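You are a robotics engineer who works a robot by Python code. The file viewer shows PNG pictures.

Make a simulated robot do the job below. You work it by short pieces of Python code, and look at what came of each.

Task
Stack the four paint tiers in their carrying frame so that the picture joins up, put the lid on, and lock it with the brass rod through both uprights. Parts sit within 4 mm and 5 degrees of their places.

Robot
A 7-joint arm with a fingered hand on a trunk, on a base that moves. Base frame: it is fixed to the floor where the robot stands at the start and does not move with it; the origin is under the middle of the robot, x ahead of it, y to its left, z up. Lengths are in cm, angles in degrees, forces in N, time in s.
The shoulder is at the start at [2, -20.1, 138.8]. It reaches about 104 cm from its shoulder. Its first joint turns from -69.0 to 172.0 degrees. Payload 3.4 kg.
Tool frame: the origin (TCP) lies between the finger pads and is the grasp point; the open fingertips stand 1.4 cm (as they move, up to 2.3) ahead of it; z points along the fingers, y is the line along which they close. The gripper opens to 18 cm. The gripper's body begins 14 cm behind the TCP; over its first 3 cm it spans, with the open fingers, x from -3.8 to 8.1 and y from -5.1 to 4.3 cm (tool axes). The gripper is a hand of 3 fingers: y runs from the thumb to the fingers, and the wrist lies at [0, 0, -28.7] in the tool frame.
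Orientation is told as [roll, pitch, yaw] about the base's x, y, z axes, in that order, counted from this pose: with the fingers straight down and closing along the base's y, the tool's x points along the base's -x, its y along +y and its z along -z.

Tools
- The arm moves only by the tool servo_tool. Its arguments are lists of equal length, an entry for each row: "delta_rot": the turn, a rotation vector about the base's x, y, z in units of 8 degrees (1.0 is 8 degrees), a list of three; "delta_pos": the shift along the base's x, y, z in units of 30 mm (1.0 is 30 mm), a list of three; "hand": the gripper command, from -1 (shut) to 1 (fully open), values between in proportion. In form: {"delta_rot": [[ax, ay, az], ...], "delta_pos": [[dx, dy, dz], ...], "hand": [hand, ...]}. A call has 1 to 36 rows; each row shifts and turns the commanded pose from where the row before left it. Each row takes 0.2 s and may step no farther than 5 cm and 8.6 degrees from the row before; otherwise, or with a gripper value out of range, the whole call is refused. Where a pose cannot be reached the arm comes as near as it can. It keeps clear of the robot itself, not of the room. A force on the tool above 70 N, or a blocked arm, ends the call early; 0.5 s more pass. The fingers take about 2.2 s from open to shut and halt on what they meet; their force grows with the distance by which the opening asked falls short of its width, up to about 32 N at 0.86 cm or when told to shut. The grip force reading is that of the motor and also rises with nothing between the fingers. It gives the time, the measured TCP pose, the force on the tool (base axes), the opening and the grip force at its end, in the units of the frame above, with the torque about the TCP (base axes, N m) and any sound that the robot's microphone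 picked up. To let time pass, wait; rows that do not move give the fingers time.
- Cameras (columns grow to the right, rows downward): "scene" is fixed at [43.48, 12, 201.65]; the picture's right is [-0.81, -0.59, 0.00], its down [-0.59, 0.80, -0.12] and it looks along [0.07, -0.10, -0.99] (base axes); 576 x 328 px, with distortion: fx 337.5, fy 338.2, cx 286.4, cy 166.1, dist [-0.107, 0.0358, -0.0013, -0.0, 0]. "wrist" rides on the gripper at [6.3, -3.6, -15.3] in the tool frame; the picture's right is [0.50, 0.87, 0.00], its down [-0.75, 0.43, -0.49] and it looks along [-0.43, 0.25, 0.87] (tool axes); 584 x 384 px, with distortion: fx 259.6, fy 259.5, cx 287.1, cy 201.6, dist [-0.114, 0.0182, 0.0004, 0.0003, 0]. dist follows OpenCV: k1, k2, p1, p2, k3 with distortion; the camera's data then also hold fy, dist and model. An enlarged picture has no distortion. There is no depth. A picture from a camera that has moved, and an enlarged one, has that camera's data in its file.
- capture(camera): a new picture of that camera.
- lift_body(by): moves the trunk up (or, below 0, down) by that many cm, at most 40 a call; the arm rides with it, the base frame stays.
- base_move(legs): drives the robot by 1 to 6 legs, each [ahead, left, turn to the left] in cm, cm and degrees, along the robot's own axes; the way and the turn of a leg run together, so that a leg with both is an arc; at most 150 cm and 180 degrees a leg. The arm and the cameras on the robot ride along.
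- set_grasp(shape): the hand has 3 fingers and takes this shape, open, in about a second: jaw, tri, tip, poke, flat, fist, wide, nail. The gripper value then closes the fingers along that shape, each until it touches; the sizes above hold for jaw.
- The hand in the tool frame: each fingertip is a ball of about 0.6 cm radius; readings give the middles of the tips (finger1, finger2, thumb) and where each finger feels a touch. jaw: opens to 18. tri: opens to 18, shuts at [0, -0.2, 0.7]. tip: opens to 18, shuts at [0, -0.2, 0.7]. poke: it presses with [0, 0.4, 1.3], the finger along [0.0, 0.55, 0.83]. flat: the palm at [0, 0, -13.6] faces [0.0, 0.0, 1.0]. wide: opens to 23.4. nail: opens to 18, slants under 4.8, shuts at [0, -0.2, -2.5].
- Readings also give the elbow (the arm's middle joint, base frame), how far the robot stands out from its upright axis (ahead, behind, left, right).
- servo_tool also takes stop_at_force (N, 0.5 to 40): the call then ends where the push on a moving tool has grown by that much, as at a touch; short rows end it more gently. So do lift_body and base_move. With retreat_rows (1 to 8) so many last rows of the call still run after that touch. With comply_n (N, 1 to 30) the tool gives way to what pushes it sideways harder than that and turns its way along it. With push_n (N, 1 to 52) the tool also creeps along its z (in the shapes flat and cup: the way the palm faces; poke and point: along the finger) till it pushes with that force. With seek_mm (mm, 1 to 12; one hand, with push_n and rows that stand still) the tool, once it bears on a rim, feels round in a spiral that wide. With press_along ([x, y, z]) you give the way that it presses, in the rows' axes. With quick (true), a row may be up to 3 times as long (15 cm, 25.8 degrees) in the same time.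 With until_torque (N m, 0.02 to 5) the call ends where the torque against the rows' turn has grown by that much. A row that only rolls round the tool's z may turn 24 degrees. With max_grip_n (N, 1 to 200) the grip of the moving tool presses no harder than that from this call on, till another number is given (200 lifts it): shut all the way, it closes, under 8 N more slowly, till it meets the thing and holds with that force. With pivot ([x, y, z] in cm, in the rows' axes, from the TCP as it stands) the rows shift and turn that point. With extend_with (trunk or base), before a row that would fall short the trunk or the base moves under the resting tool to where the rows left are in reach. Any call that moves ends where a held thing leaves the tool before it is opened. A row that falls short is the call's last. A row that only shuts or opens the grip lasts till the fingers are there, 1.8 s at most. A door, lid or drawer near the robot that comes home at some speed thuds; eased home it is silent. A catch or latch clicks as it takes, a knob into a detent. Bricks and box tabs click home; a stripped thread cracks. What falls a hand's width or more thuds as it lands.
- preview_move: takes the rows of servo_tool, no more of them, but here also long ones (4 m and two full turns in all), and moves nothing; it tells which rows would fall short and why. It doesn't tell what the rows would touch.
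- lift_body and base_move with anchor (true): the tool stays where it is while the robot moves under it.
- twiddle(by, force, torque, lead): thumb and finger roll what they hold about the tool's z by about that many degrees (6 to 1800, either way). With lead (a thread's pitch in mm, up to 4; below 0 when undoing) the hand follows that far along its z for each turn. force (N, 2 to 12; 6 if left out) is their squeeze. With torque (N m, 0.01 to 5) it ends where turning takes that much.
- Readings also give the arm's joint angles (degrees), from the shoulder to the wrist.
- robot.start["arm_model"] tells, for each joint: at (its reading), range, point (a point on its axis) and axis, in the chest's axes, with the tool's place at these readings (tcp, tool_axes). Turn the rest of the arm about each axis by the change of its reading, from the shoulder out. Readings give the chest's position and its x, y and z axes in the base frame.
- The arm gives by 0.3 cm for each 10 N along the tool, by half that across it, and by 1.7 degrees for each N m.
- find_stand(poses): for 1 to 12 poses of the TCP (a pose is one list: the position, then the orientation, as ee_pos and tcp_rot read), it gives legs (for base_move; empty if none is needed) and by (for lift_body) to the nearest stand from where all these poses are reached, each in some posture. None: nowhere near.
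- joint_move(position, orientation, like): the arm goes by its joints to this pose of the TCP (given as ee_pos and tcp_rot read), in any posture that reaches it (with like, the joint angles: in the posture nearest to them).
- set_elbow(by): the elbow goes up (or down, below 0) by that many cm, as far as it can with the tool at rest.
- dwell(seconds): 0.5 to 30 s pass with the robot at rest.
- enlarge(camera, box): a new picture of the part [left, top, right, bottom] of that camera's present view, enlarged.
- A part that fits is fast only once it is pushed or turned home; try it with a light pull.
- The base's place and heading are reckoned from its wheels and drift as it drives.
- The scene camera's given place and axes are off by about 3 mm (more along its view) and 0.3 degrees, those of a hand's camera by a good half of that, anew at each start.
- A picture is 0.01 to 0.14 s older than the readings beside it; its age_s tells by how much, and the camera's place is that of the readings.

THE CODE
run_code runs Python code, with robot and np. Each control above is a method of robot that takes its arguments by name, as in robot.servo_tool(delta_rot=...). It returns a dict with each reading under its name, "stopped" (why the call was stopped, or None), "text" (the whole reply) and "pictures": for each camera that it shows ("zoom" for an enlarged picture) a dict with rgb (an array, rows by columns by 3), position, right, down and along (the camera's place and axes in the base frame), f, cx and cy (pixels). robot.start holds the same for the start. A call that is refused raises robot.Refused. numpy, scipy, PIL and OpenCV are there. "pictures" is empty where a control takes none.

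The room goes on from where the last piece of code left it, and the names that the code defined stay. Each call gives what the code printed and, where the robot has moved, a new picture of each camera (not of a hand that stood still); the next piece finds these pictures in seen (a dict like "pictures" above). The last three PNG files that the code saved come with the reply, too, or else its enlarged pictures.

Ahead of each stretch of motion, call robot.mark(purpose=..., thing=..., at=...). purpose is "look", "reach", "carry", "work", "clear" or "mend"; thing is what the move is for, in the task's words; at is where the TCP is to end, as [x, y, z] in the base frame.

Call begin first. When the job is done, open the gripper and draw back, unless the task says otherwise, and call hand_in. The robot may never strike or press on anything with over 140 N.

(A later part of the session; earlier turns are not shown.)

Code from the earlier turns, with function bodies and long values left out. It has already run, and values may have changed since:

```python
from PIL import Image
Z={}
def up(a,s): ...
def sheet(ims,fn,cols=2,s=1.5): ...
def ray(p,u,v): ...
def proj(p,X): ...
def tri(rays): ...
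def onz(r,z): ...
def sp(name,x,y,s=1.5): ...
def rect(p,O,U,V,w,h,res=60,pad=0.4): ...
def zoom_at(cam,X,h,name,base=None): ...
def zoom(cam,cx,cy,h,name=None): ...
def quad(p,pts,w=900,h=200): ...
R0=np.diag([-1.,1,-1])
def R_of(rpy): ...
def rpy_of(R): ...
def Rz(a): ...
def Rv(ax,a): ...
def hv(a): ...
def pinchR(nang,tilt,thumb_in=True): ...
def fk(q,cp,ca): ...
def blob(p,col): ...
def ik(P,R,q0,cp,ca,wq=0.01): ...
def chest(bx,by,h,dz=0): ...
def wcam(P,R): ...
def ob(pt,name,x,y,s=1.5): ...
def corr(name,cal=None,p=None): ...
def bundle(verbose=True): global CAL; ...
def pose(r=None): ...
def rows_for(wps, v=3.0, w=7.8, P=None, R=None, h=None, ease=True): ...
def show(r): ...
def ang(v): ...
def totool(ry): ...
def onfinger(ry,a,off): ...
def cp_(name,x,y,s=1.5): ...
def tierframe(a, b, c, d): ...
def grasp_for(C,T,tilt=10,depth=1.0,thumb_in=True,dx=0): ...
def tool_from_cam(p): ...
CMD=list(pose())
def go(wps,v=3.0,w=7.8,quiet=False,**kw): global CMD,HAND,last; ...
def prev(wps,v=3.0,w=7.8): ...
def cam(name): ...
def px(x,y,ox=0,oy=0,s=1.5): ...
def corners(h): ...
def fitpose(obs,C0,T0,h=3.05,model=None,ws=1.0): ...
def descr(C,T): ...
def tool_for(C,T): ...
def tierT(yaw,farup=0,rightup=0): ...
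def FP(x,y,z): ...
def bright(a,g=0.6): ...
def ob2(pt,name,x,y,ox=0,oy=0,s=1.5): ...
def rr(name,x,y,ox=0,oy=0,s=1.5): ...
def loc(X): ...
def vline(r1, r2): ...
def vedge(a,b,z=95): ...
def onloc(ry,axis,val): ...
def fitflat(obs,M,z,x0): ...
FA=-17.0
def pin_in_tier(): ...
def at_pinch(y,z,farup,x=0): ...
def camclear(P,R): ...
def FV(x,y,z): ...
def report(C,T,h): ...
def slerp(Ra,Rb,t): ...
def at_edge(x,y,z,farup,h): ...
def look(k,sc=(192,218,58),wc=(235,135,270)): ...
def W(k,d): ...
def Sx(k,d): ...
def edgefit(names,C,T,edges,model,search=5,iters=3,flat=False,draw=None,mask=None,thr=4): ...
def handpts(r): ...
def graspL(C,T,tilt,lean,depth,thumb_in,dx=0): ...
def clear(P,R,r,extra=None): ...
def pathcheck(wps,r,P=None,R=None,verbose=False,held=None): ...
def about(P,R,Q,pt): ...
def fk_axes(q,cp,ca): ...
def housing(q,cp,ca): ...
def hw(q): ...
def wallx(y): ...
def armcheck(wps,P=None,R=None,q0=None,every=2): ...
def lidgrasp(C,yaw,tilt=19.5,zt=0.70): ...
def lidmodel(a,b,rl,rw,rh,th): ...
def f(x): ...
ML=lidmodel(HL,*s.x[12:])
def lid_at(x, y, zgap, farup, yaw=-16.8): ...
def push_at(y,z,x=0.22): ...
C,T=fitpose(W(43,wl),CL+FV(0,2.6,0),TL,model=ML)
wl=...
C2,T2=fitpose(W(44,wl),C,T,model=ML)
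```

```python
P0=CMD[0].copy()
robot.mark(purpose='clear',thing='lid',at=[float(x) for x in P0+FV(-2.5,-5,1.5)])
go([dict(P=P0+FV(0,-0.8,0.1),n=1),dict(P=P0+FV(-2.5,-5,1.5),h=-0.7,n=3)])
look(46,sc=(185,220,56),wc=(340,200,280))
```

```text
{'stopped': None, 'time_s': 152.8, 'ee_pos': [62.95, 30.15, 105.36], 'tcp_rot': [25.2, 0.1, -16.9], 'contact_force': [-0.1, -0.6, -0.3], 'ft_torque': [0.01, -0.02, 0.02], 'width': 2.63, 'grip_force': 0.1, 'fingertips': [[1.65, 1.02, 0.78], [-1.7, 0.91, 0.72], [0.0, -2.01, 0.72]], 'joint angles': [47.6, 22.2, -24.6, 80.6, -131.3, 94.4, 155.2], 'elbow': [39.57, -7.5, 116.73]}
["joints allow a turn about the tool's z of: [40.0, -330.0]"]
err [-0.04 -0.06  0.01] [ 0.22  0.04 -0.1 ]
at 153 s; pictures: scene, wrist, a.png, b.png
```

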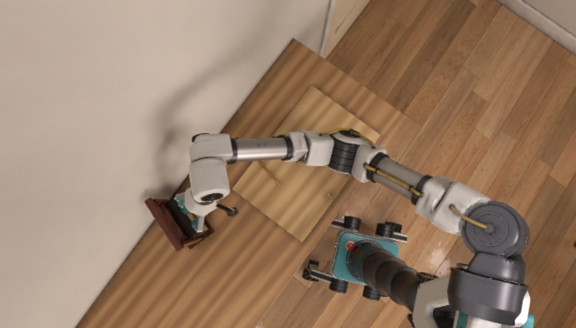

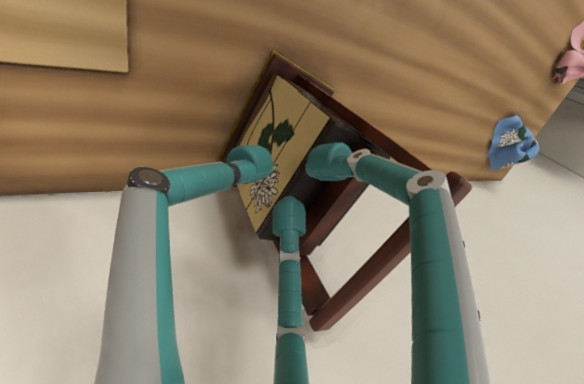

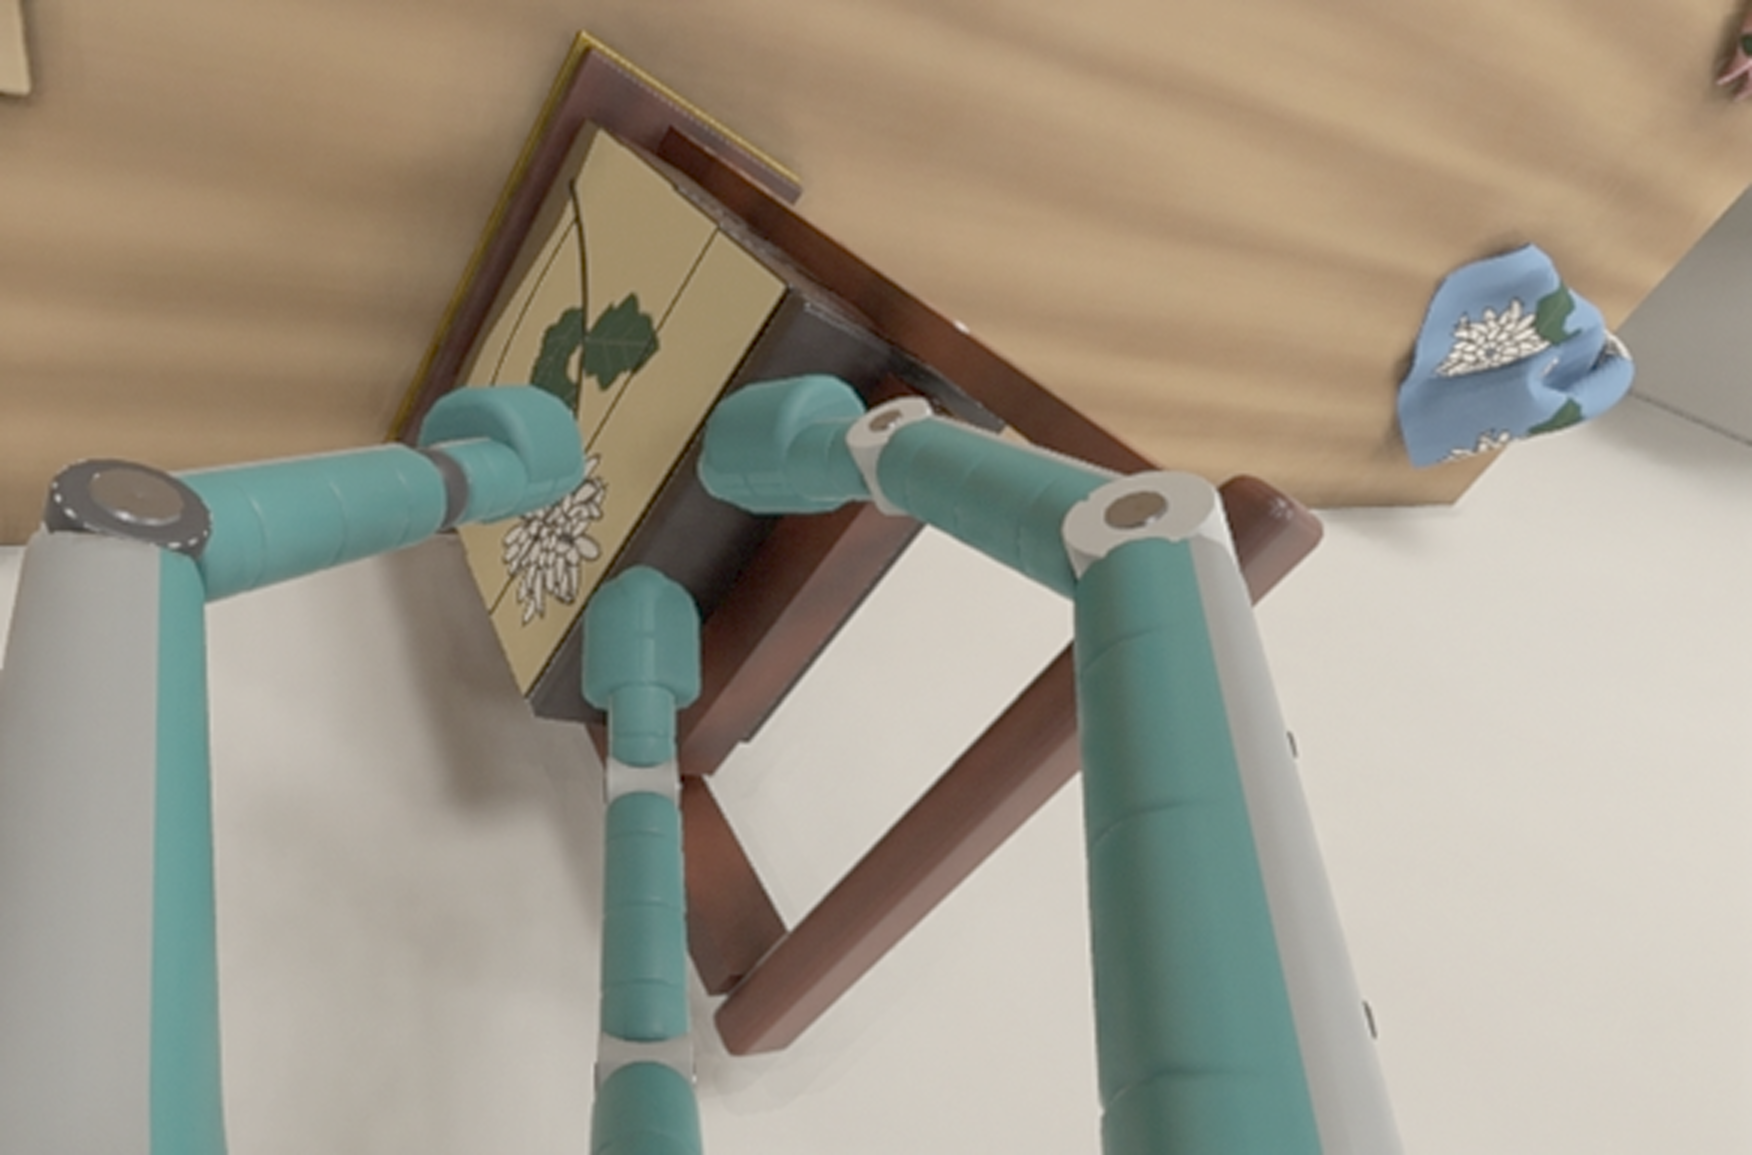

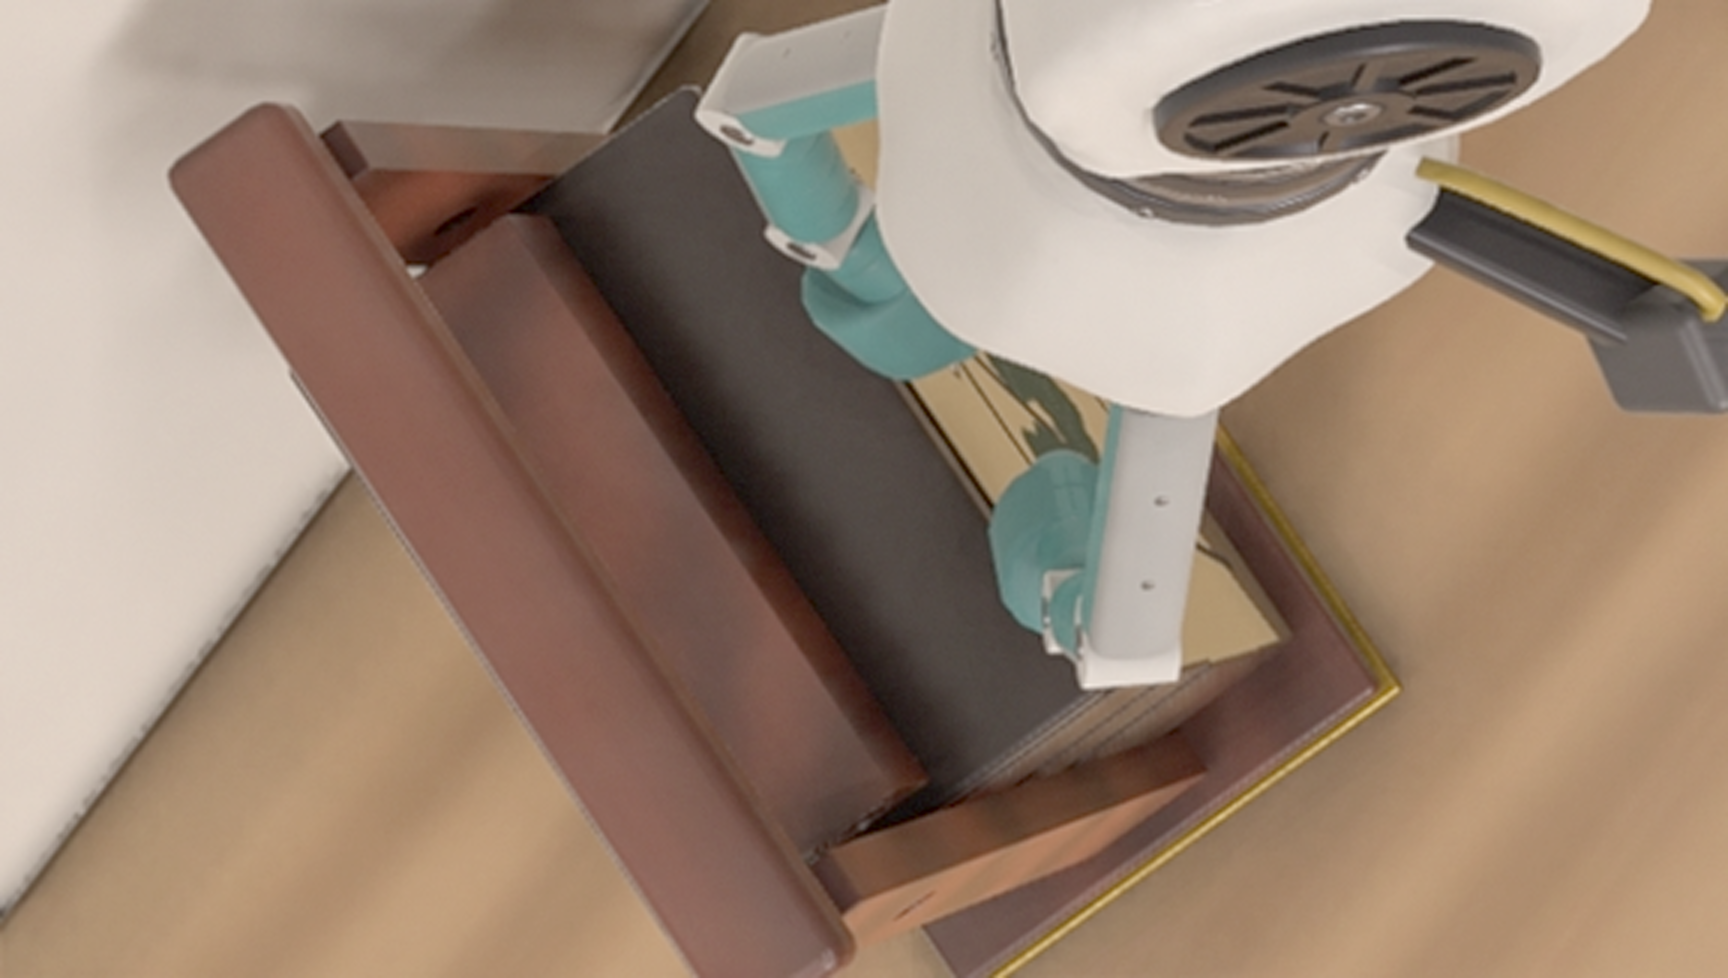

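```python
for z in(16.2,):
    print('k0',onloc(rr('s46',507,213,s=3),2,z),'k1',onloc(rr('s46',893,793,s=3),2,z),'kb0',onloc(rr('s46',550,218,s=3),2,z-2),'kb1',onloc(rr('s46',929,777,s=3),2,z-2))
print('far hole',onloc(rr('s46',456,223,s=3),2,15.25),'near hole',onloc(rr('s46',912,907,s=3),2,15.25))
print('l0',onloc(rr('s46',694,86,s=3),2,14.2),'l3',onloc(rr('s46',290,373,s=3),2,14.2))
# upright front edges
print('far upright',onloc(rr('s46',368,169,s=3),2,21.3),onloc(rr('s46',555,176,s=3),2,14.2))
print('near upright',onloc(rr('s46',965,797,s=3),2,14.2))
print('wrist45: ', [onloc(rr('w45',*v,s=3),2,z) for v,z in[((1005,373),16.2),((1072,421),16.2),((946,332),14.2),((666,872),16.2)]])
print('wrist near hole',onloc(rr('w35',1023,1093,s=3),0,-7.45),onloc(rr('w35',1023,1093,s=3),2,15.25))
print('wrist far hole',onloc(rr('w40',674,867,s=3),0,6.85),onloc(rr('w42',661,816,s=3),0,6.85))
print(tri([rr('w35',1023,1093,s=3),rr('s46',912,907,s=3)]),loc(tri([rr('w35',1023,1093,s=3),rr('s46',912,907,s=3)])[0]))
print('rod N',tri([rr('w35r',25,118,s=3),rr('s35r',1183,859,s=3)]),'rod F',tri([rr('w35r',198,1025,s=3),rr('s35r',520,103,s=3)]))
```

```text
k0 [ 6.07 -1.04 16.2 ] k1 [-5.91 -0.97 16.2 ] kb0 [ 6.   -1.01 14.2 ] kb1 [-5.85 -1.04 14.2 ]
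far hole [ 6.65  0.05 15.25] near hole [-7.59  0.11 15.25]
l0 [ 6.44 -4.32 14.2 ] l3 [ 6.41  4.14 14.2 ]
far upright [ 6.86 -1.11 21.3 ] [ 6.56 -1.48 14.2 ]
near upright [-6.49 -1.35 14.2 ]
wrist45:  [array([-5.77, -0.92, 16.2 ]), array([-5.75,  1.09, 16.2 ]), array([-5.82, -0.81, 14.2 ]), array([ 6.19, -0.74, 16.2 ])]
wrist near hole [-7.45  0.29 15.48] [-6.53  1.32 15.25]
wrist far hole [ 6.85  0.19 15.32] [ 6.85  0.14 15.41]
(array([ 59.61,  39.15, 102.97]), np.float64(0.031509036714078835)) [-7.63  0.05 15.52]
rod N (array([49.55,  8.52, 87.55]), np.float64(0.14327865307158683)) rod F (array([68.9 ,  4.57, 87.64]), np.float64(0.1358777057156483))
at 153 s; pictures: none, as the robot has not moved
```

```python
RC=np.array([59.2,6.5,87.3]);RY=-11.6
Rr=Rz(RY)@R0
Pp=RC+[-0.3,0.3,7.5]
P0=CMD[0].copy()
wps=[dict(P=P0+FV(-0.5,-6,0),n=2),dict(P=Pp+[0,5,3.5],R=slerp(CMD[1],Rr,0.8),h=0.4,n=5),dict(P=Pp,R=Rr,h=0.8,n=3)]
pathcheck(wps,4.0);armcheck(wps);prev(wps+[dict(P=Pp-[0,0,9])])
robot.mark(purpose='reach',thing='brass rod',at=[float(x) for x in RC])
go(wps)
last=robot.set_grasp(shape='nail');show(last);HAND=1.0
zoom('wrist',292,192,384,'w47');sheet([bright(Z['w47']['rgb'])],'a.png',cols=1,s=3)
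zoom('scene',180,222,56,'s47');sheet([bright(Z['s47']['rgb'])],'b.png',cols=1,s=3)
```

```text
{'bar': (7.22, 0), 'upN': (6.39, 0), 'upF': (7.63, 0), 'wall': (9.3, 0)} max step 3.01 4.08 10
housing/q7/err [(1, 11.6, 155, 0.0), (3, 11.3, 152, 0.0), (5, 11.0, 150, 0.0), (7, 10.8, 147, 0.0), (9, 10.6, 144, 0.0)] [  37.   41.  -28.   87. -130.  105.  145.]
13 rows
every row is in reach
fingertips at the last pose, as now bent (base frame): [[57.5, 8.1, 85.0], [60.9, 7.3, 84.9], [58.6, 4.8, 85.0]]
{'stopped': None, 'time_s': 155.4, 'ee_pos': [58.92, 6.87, 94.68], 'tcp_rot': [0.5, 0.1, -11.7], 'contact_force': [0.1, 0.2, 0.0], 'ft_torque': [-0.04, -0.01, 0.02], 'width': 13.54, 'grip_force': 0.0, 'fingertips': [[6.41, 3.71, 0.91], [-6.29, 3.7, 0.86], [0.09, -7.34, 0.75]], 'joint angles': [37.4, 40.4, -28.3, 87.5, -129.8, 105.0, 145.9], 'elbow': [36.53, -20.0, 116.48]}
["joints allow a turn about the tool's z of: [30.0, -320.0]"]
err [ 0.02  0.07 -0.12] [ 0.51 -0.   -0.1 ]
{'stopped': None, 'time_s': 156.5, 'ee_pos': [58.95, 6.86, 94.7], 'tcp_rot': [0.5, 0.1, -11.7], 'contact_force': [-1.2, 0.0, -0.5], 'ft_torque': [0.01, -0.01, -0.01], 'width': 18.0, 'grip_force': 0.0, 'fingertips': [[8.41, 4.84, 0.73], [-8.24, 4.82, 0.65], [0.05, -9.52, 0.7]], 'joint angles': [37.4, 40.3, -28.3, 87.5, -129.9, 105.0, 145.9], 'elbow': [36.53, -20.0, 116.48]}
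[]
at 156 s; pictures: scene, wrist, a.png, b.png
```

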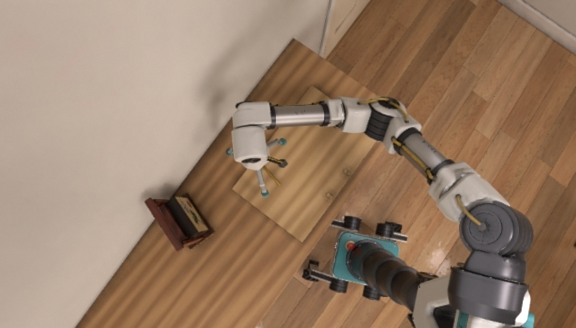

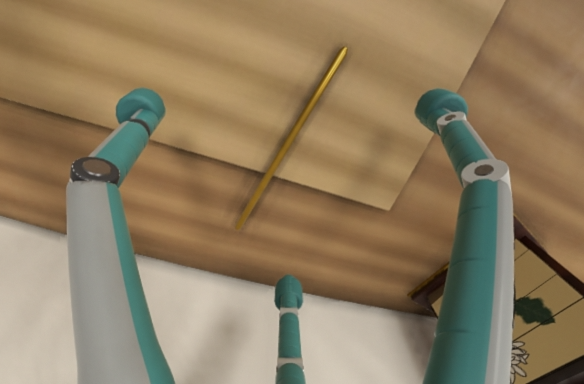

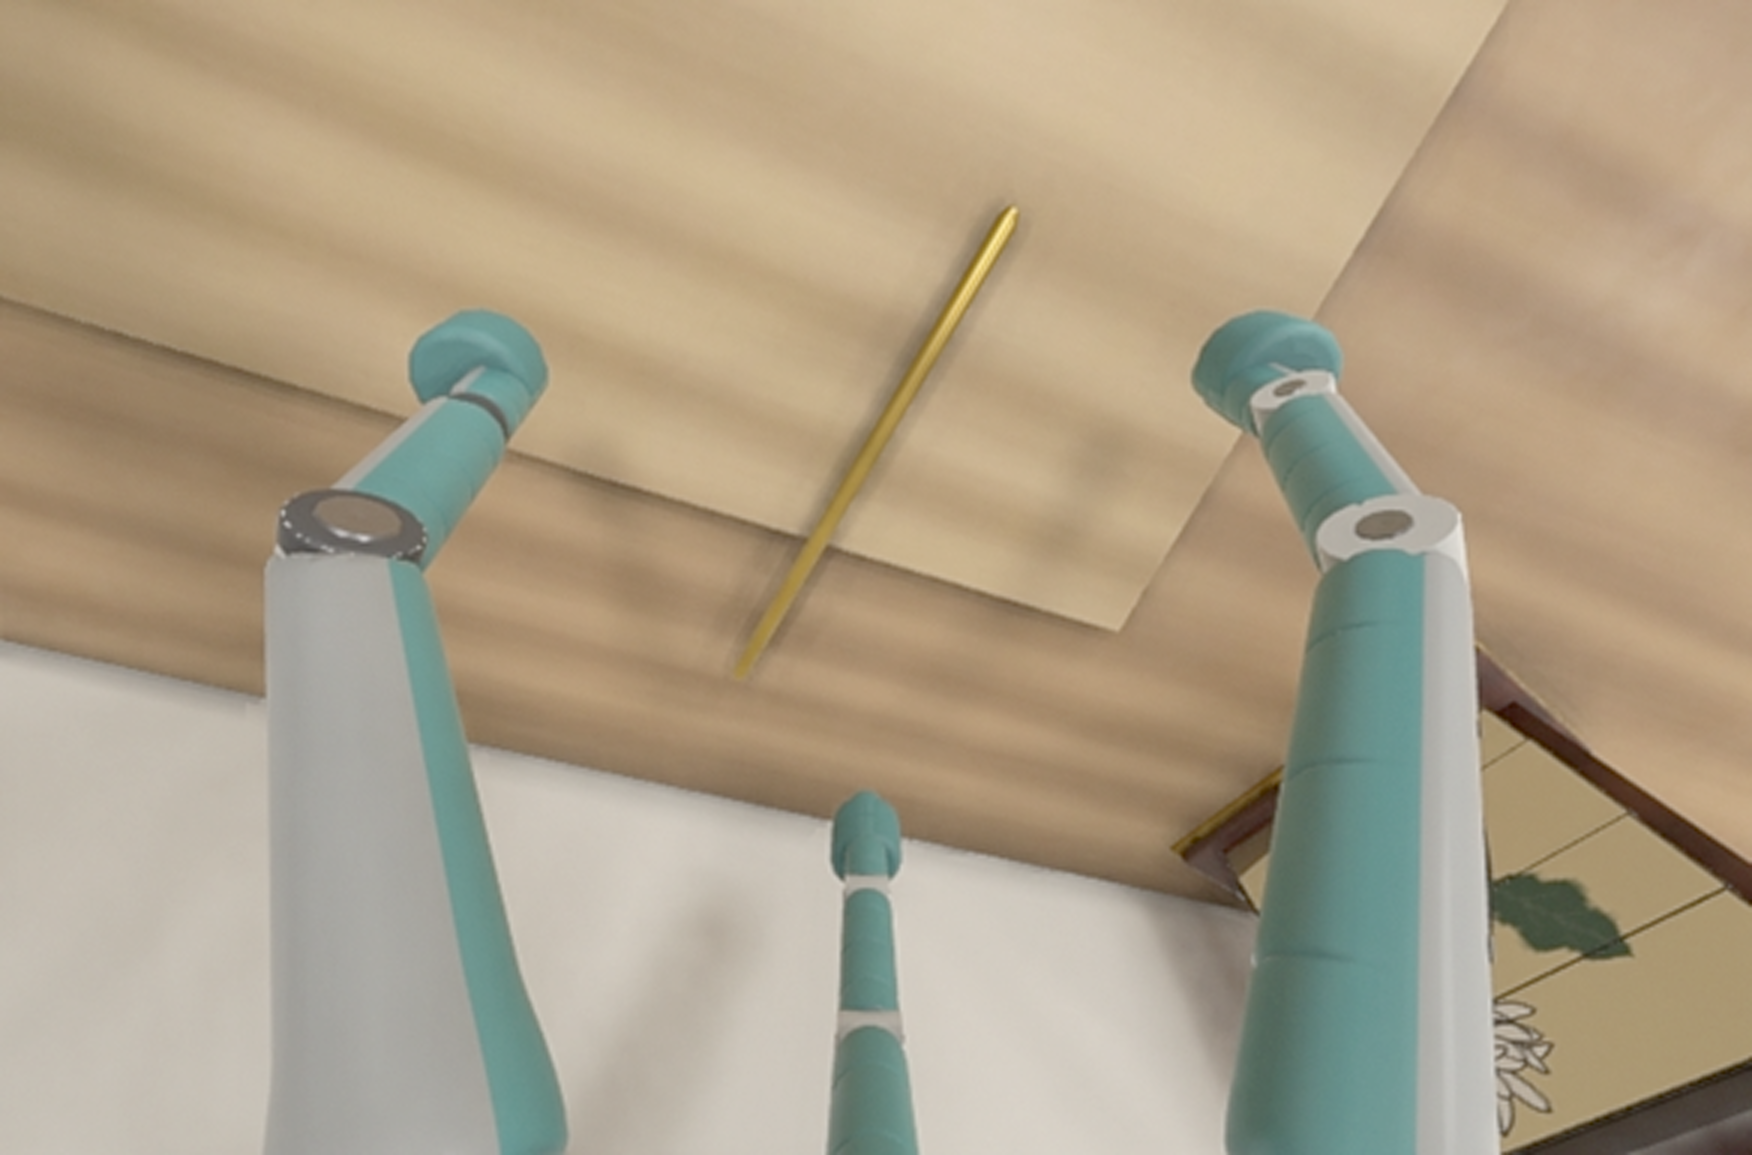

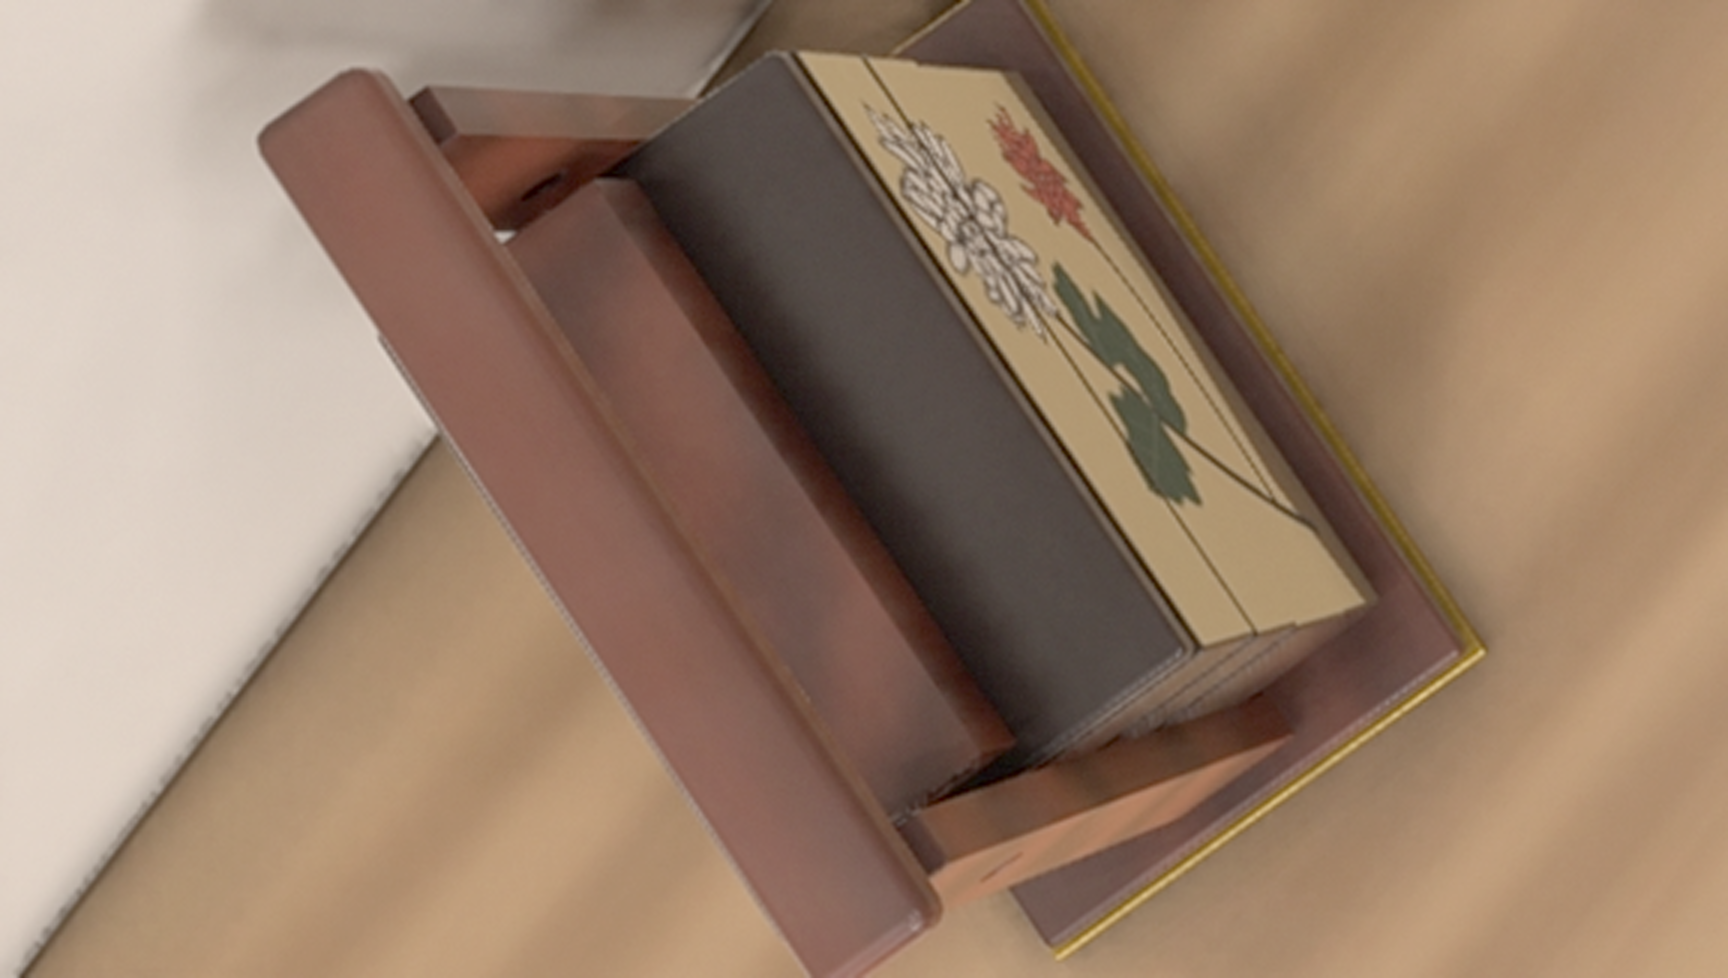

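```python
zoom('wrist',335,62,64,'w47n');zoom('wrist',243,218,64,'w47f')
sheet([bright(Z['w47n']['rgb'])],'a.png',cols=1,s=3);sheet([bright(Z['w47f']['rgb'])],'b.png',cols=1,s=3)
im=up(bright(Z['s35r']['rgb']),3);Image.fromarray(np.hstack([up(im[60:220,470:630],4),up(im[740:900,1070:1230],4)])).save('c.png')
```

```text
at 156 s; pictures: a.png, b.png, c.png
```

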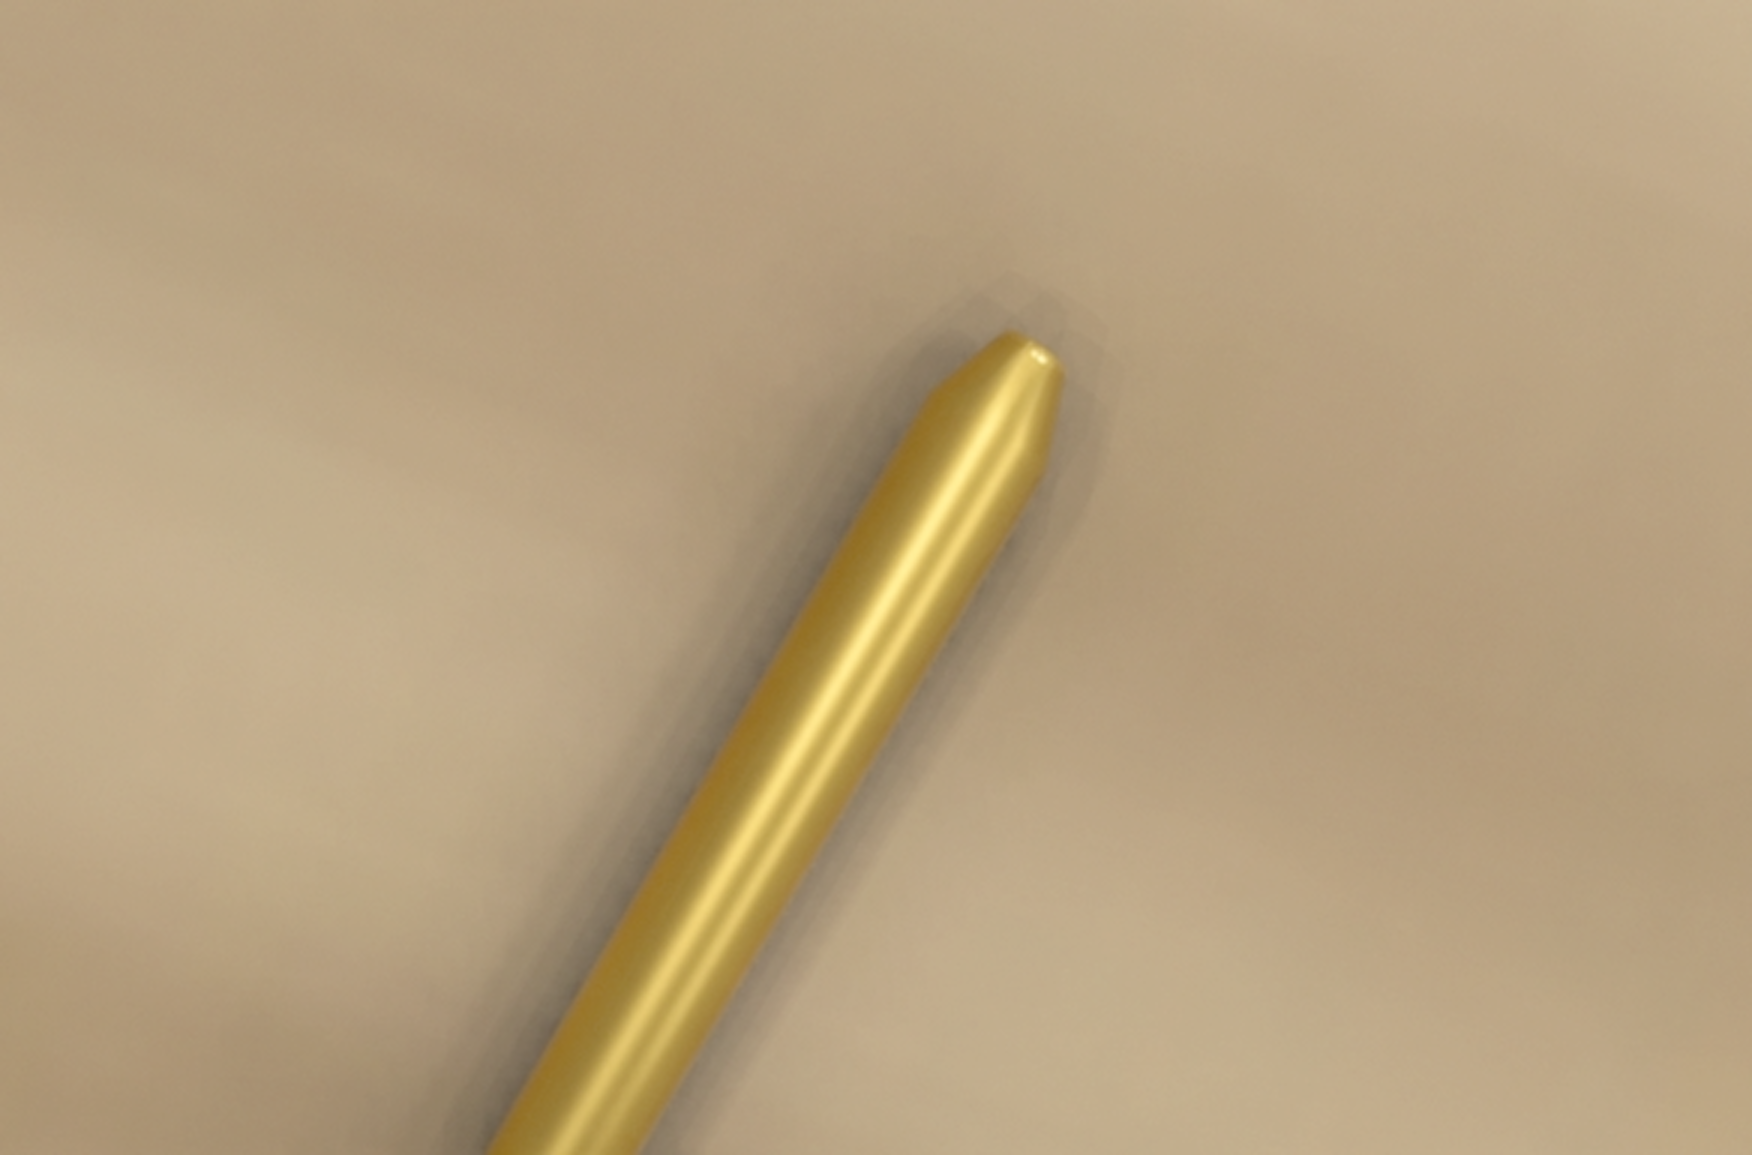

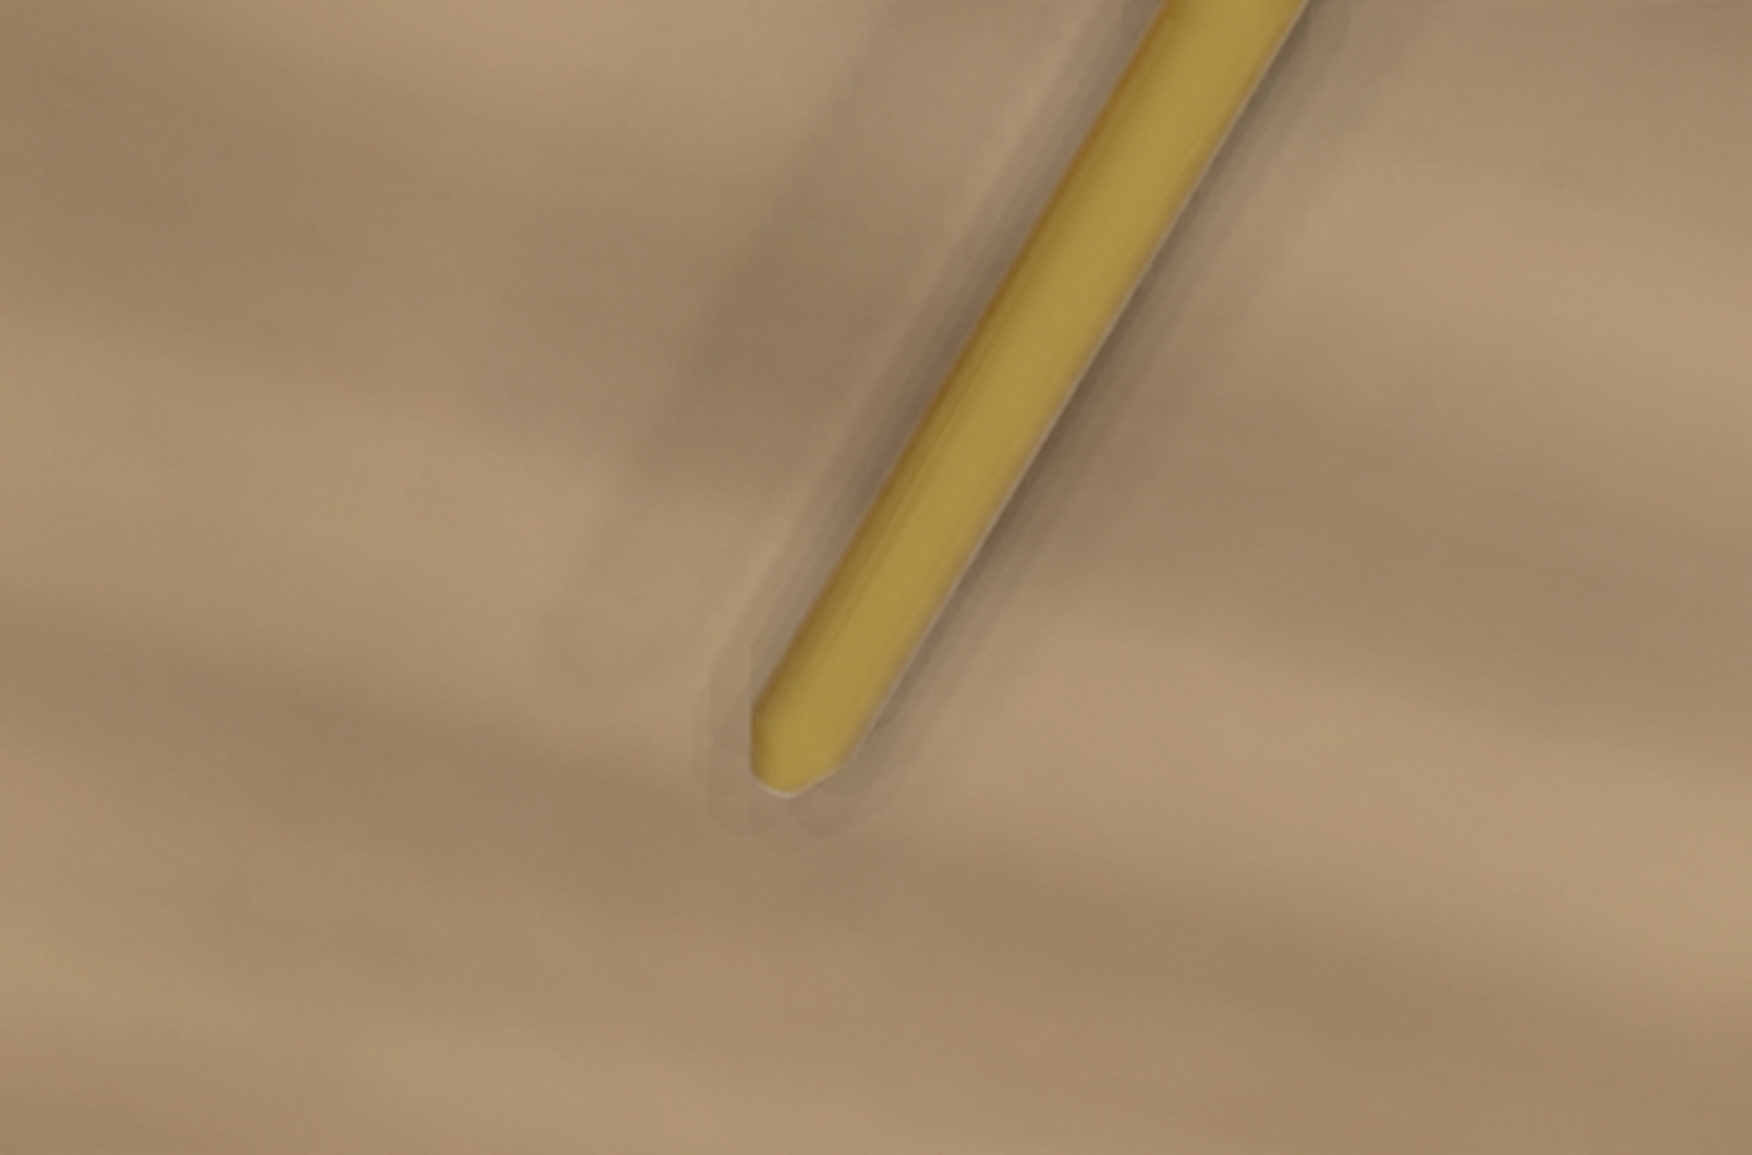

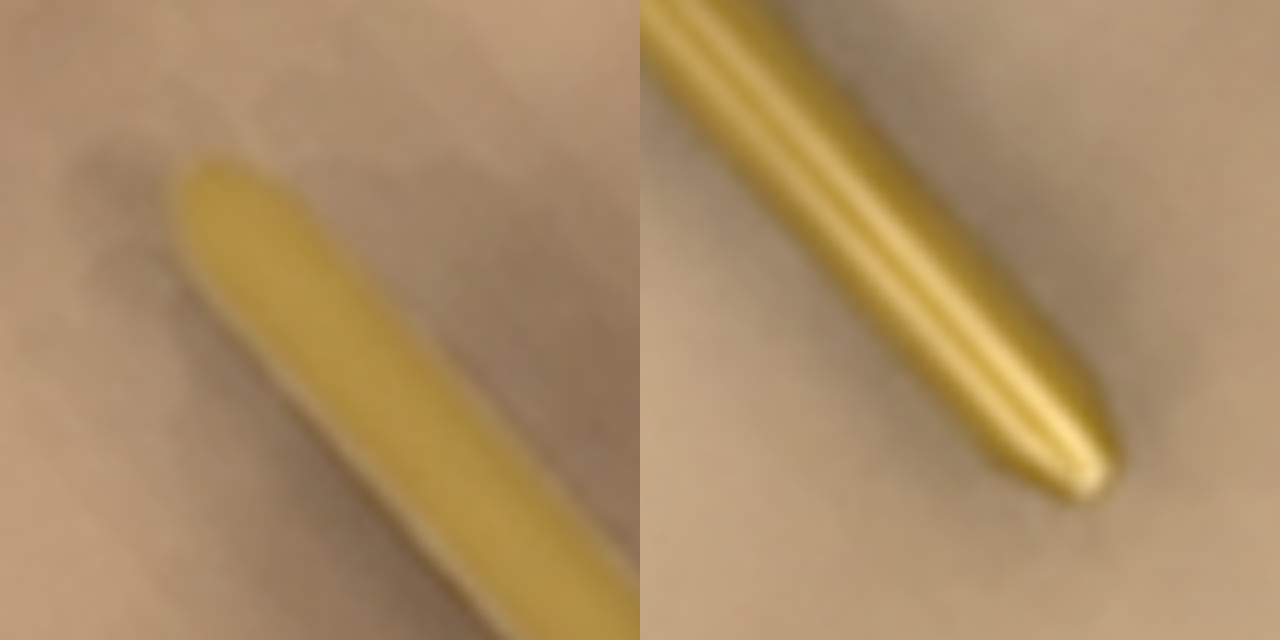

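```python
rn=[rr('w47n',1038,352,s=3),rr('w35r',25,118,s=3),rr('s35r',1181,857,s=3)];rf=[rr('w47f',783,778,s=3),rr('w35r',198,1025,s=3),rr('s35r',521,103,s=3)]
for a in([0,1],[0,2],[0,1,2]):
    N=tri([rn[i] for i in a]);F=tri([rf[i] for i in a]);print(a,N,F,np.linalg.norm(F[0]-N[0]))
for z in(87.0,87.3,87.6):
    N=onz(rn[0],z);F=onz(rf[0],z);print(z,N,F,np.linalg.norm(F-N),(N+F)/2,ang(F-N))
a=onz(rr('w47n',812,610,s=3),87.3);b=onz(rr('w47n',927,681,s=3),87.3);print('dia',np.linalg.norm(a-b))
print('board corner',tri([rr('w47',1119,632,s=3),rr('s35r',342,917,s=3),rr('w40',0,0,s=3)][:2]), tri([rr('w47',1119,632,s=3),rr('w39',193,156,s=3)]))
for tilt in(0,-8,-15):
    Ri=Rz(FA)@Rv([1,0,0],tilt)@R0
    print(tilt,[(x,clear(FP(x,0.1,15.45)-Ri@[0,-0.3,0.7],Ri,0.7)) for x in(-12,-11.2,-10.6)])
Ri=Rz(FA)@R0
wps=[dict(P=CMD[0]+[0,0,8]),dict(P=FP(-20,0.1,15.45)+[0,0,-2.5],R=Ri),dict(P=FP(-12,0.1,15.45)+[0,0,-2.5]),dict(P=FP(-23,0.1,15.45)+[0,0,-2.5])]
prev(wps);armcheck(wps)
```

```text
[0, 1] (array([49.57,  8.58, 87.56]), np.float64(0.08096132491365092)) (array([68.8 ,  4.69, 87.67]), np.float64(0.09019876663574392)) 19.613988238281987
[0, 2] (array([49.52,  8.44, 87.85]), np.float64(0.04010210944425836)) (array([68.82,  4.54, 87.56]), np.float64(0.101004358309353)) 19.696179659502224
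[0, 1, 2] (array([49.55,  8.52, 87.56]), np.float64(0.13927355437273653)) (array([68.84,  4.6 , 87.63]), np.float64(0.15642195779943296)) 19.68288069295986
87.0 [49.46  8.62 87.  ] [69.22  4.64 87.  ] 20.15721211273719 [59.34  6.63 87.  ] -11.390579393183103
87.3 [49.49  8.57 87.3 ] [68.99  4.64 87.3 ] 19.89483186473311 [59.24  6.6  87.3 ] -11.390579393183106
87.6 [49.52  8.51 87.6 ] [68.77  4.64 87.6 ] 19.632451616729043 [59.14  6.57 87.6 ] -11.390579393183105
dia 0.6737766770613184
board corner (array([61.77, 19.17, 87.17]), np.float64(0.03816373134457175)) (array([61.96, 19.37, 86.85]), np.float64(0.08803294016194779))
0 [(-12, {'bar': 0.91, 'upN': 0.57, 'upF': 13.47, 'wall': 16.2}), (-11.2, {'bar': 0.91, 'upN': 0.17, 'upF': 12.68, 'wall': 15.43}), (-10.6, {'bar': 0.91, 'upN': -0.12, 'upF': 12.09, 'wall': 14.86})]
-8 [(-12, {'bar': 1.87, 'upN': 1.1, 'upF': 13.6, 'wall': 15.68}), (-11.2, {'bar': 1.87, 'upN': 0.54, 'upF': 12.82, 'wall': 14.92}), (-10.6, {'bar': 1.87, 'upN': 0.29, 'upF': 12.23, 'wall': 14.35})]
-15 [(-12, {'bar': 2.67, 'upN': 1.34, 'upF': 13.78, 'wall': 14.55}), (-11.2, {'bar': 2.45, 'upN': 0.82, 'upF': 13.01, 'wall': 13.79}), (-10.6, {'bar': 1.91, 'upN': 0.47, 'upF': 12.43, 'wall': 13.21})]
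23 rows
every row is in reach
fingertips at the last pose, as now bent (base frame): [[38.5, 50.7, 99.7], [54.4, 45.8, 99.7], [42.3, 34.5, 99.7]]
housing/q7/err [(1, 10.4, 146, 0.0), (3, 11.0, 149, 0.0), (5, 12.2, 155, 0.0), (7, 13.6, 160, 0.0), (9, 15.1, 164, 0.0), (11, 16.6, 167, 0.0), (13, 18.2, 169, 0.0), (15, 19.8, 171, 0.0), (17, 15.0, 165, 0.0), (19, 15.1, 165, 0.0), (21, 20.0, 171, 0.0), (22, 22.6, 171, 0.0)] [  53.   -4.  -38.   68. -150.  113.  172.]
at 156 s; pictures: scene, wrist
```

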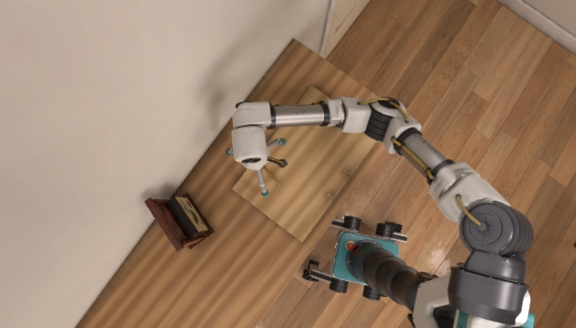

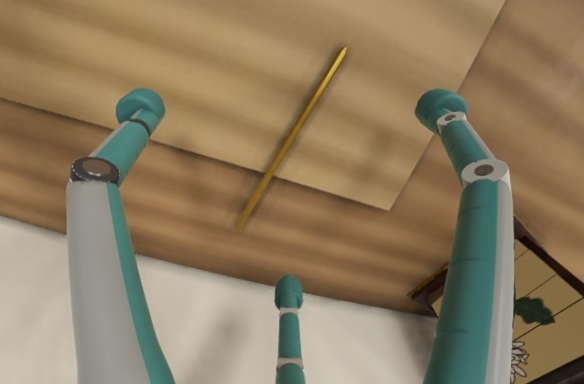

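```python
RC=np.array([59.18,6.59,87.45]);RY=-11.4;Rr=Rz(RY)@R0
G=RC-hv(RY)*0.6
robot.mark(purpose='reach',thing='brass rod',at=[float(x) for x in G+[0,0.2,-2]])
go([dict(P=G+[0.05,0.25,3.5],R=Rr,h=-0.6,n=8),dict(P=G+[0.05,0.25,1.6],h=-0.78,n=4)])
P,R=pose();tips=np.array([P+R@np.array(t) for t in last['fingertips']]);print((tips-RC)@Rz(RY))
zoom('wrist',290,150,290,'w48');sheet([bright(Z['w48']['rgb'])],'a.png',cols=1,s=3)
```

```text
{'stopped': None, 'time_s': 159.5, 'ee_pos': [58.72, 6.97, 89.1], 'tcp_rot': [0.5, 0.1, -11.7], 'contact_force': [-0.1, 0.5, -1.1], 'ft_torque': [0.01, -0.03, -0.02], 'width': 1.59, 'grip_force': 0.0, 'fingertips': [[1.01, 0.62, -2.71], [-0.98, 0.48, -2.73], [-0.01, -1.18, -2.75]], 'joint angles': [33.4, 38.5, -28.6, 83.8, -133.2, 99.0, 143.7], 'elbow': [34.91, -19.7, 114.63]}
["joints allow a turn about the tool's z of: [50.0, -320.0]"]
err [0.08 0.01 0.05] [ 0.51 -0.   -0.3 ]
[[-1.53  0.88  4.37]
 [ 0.46  0.73  4.38]
 [-0.52 -0.92  4.39]]
at 159 s; pictures: scene, wrist, a.png
```

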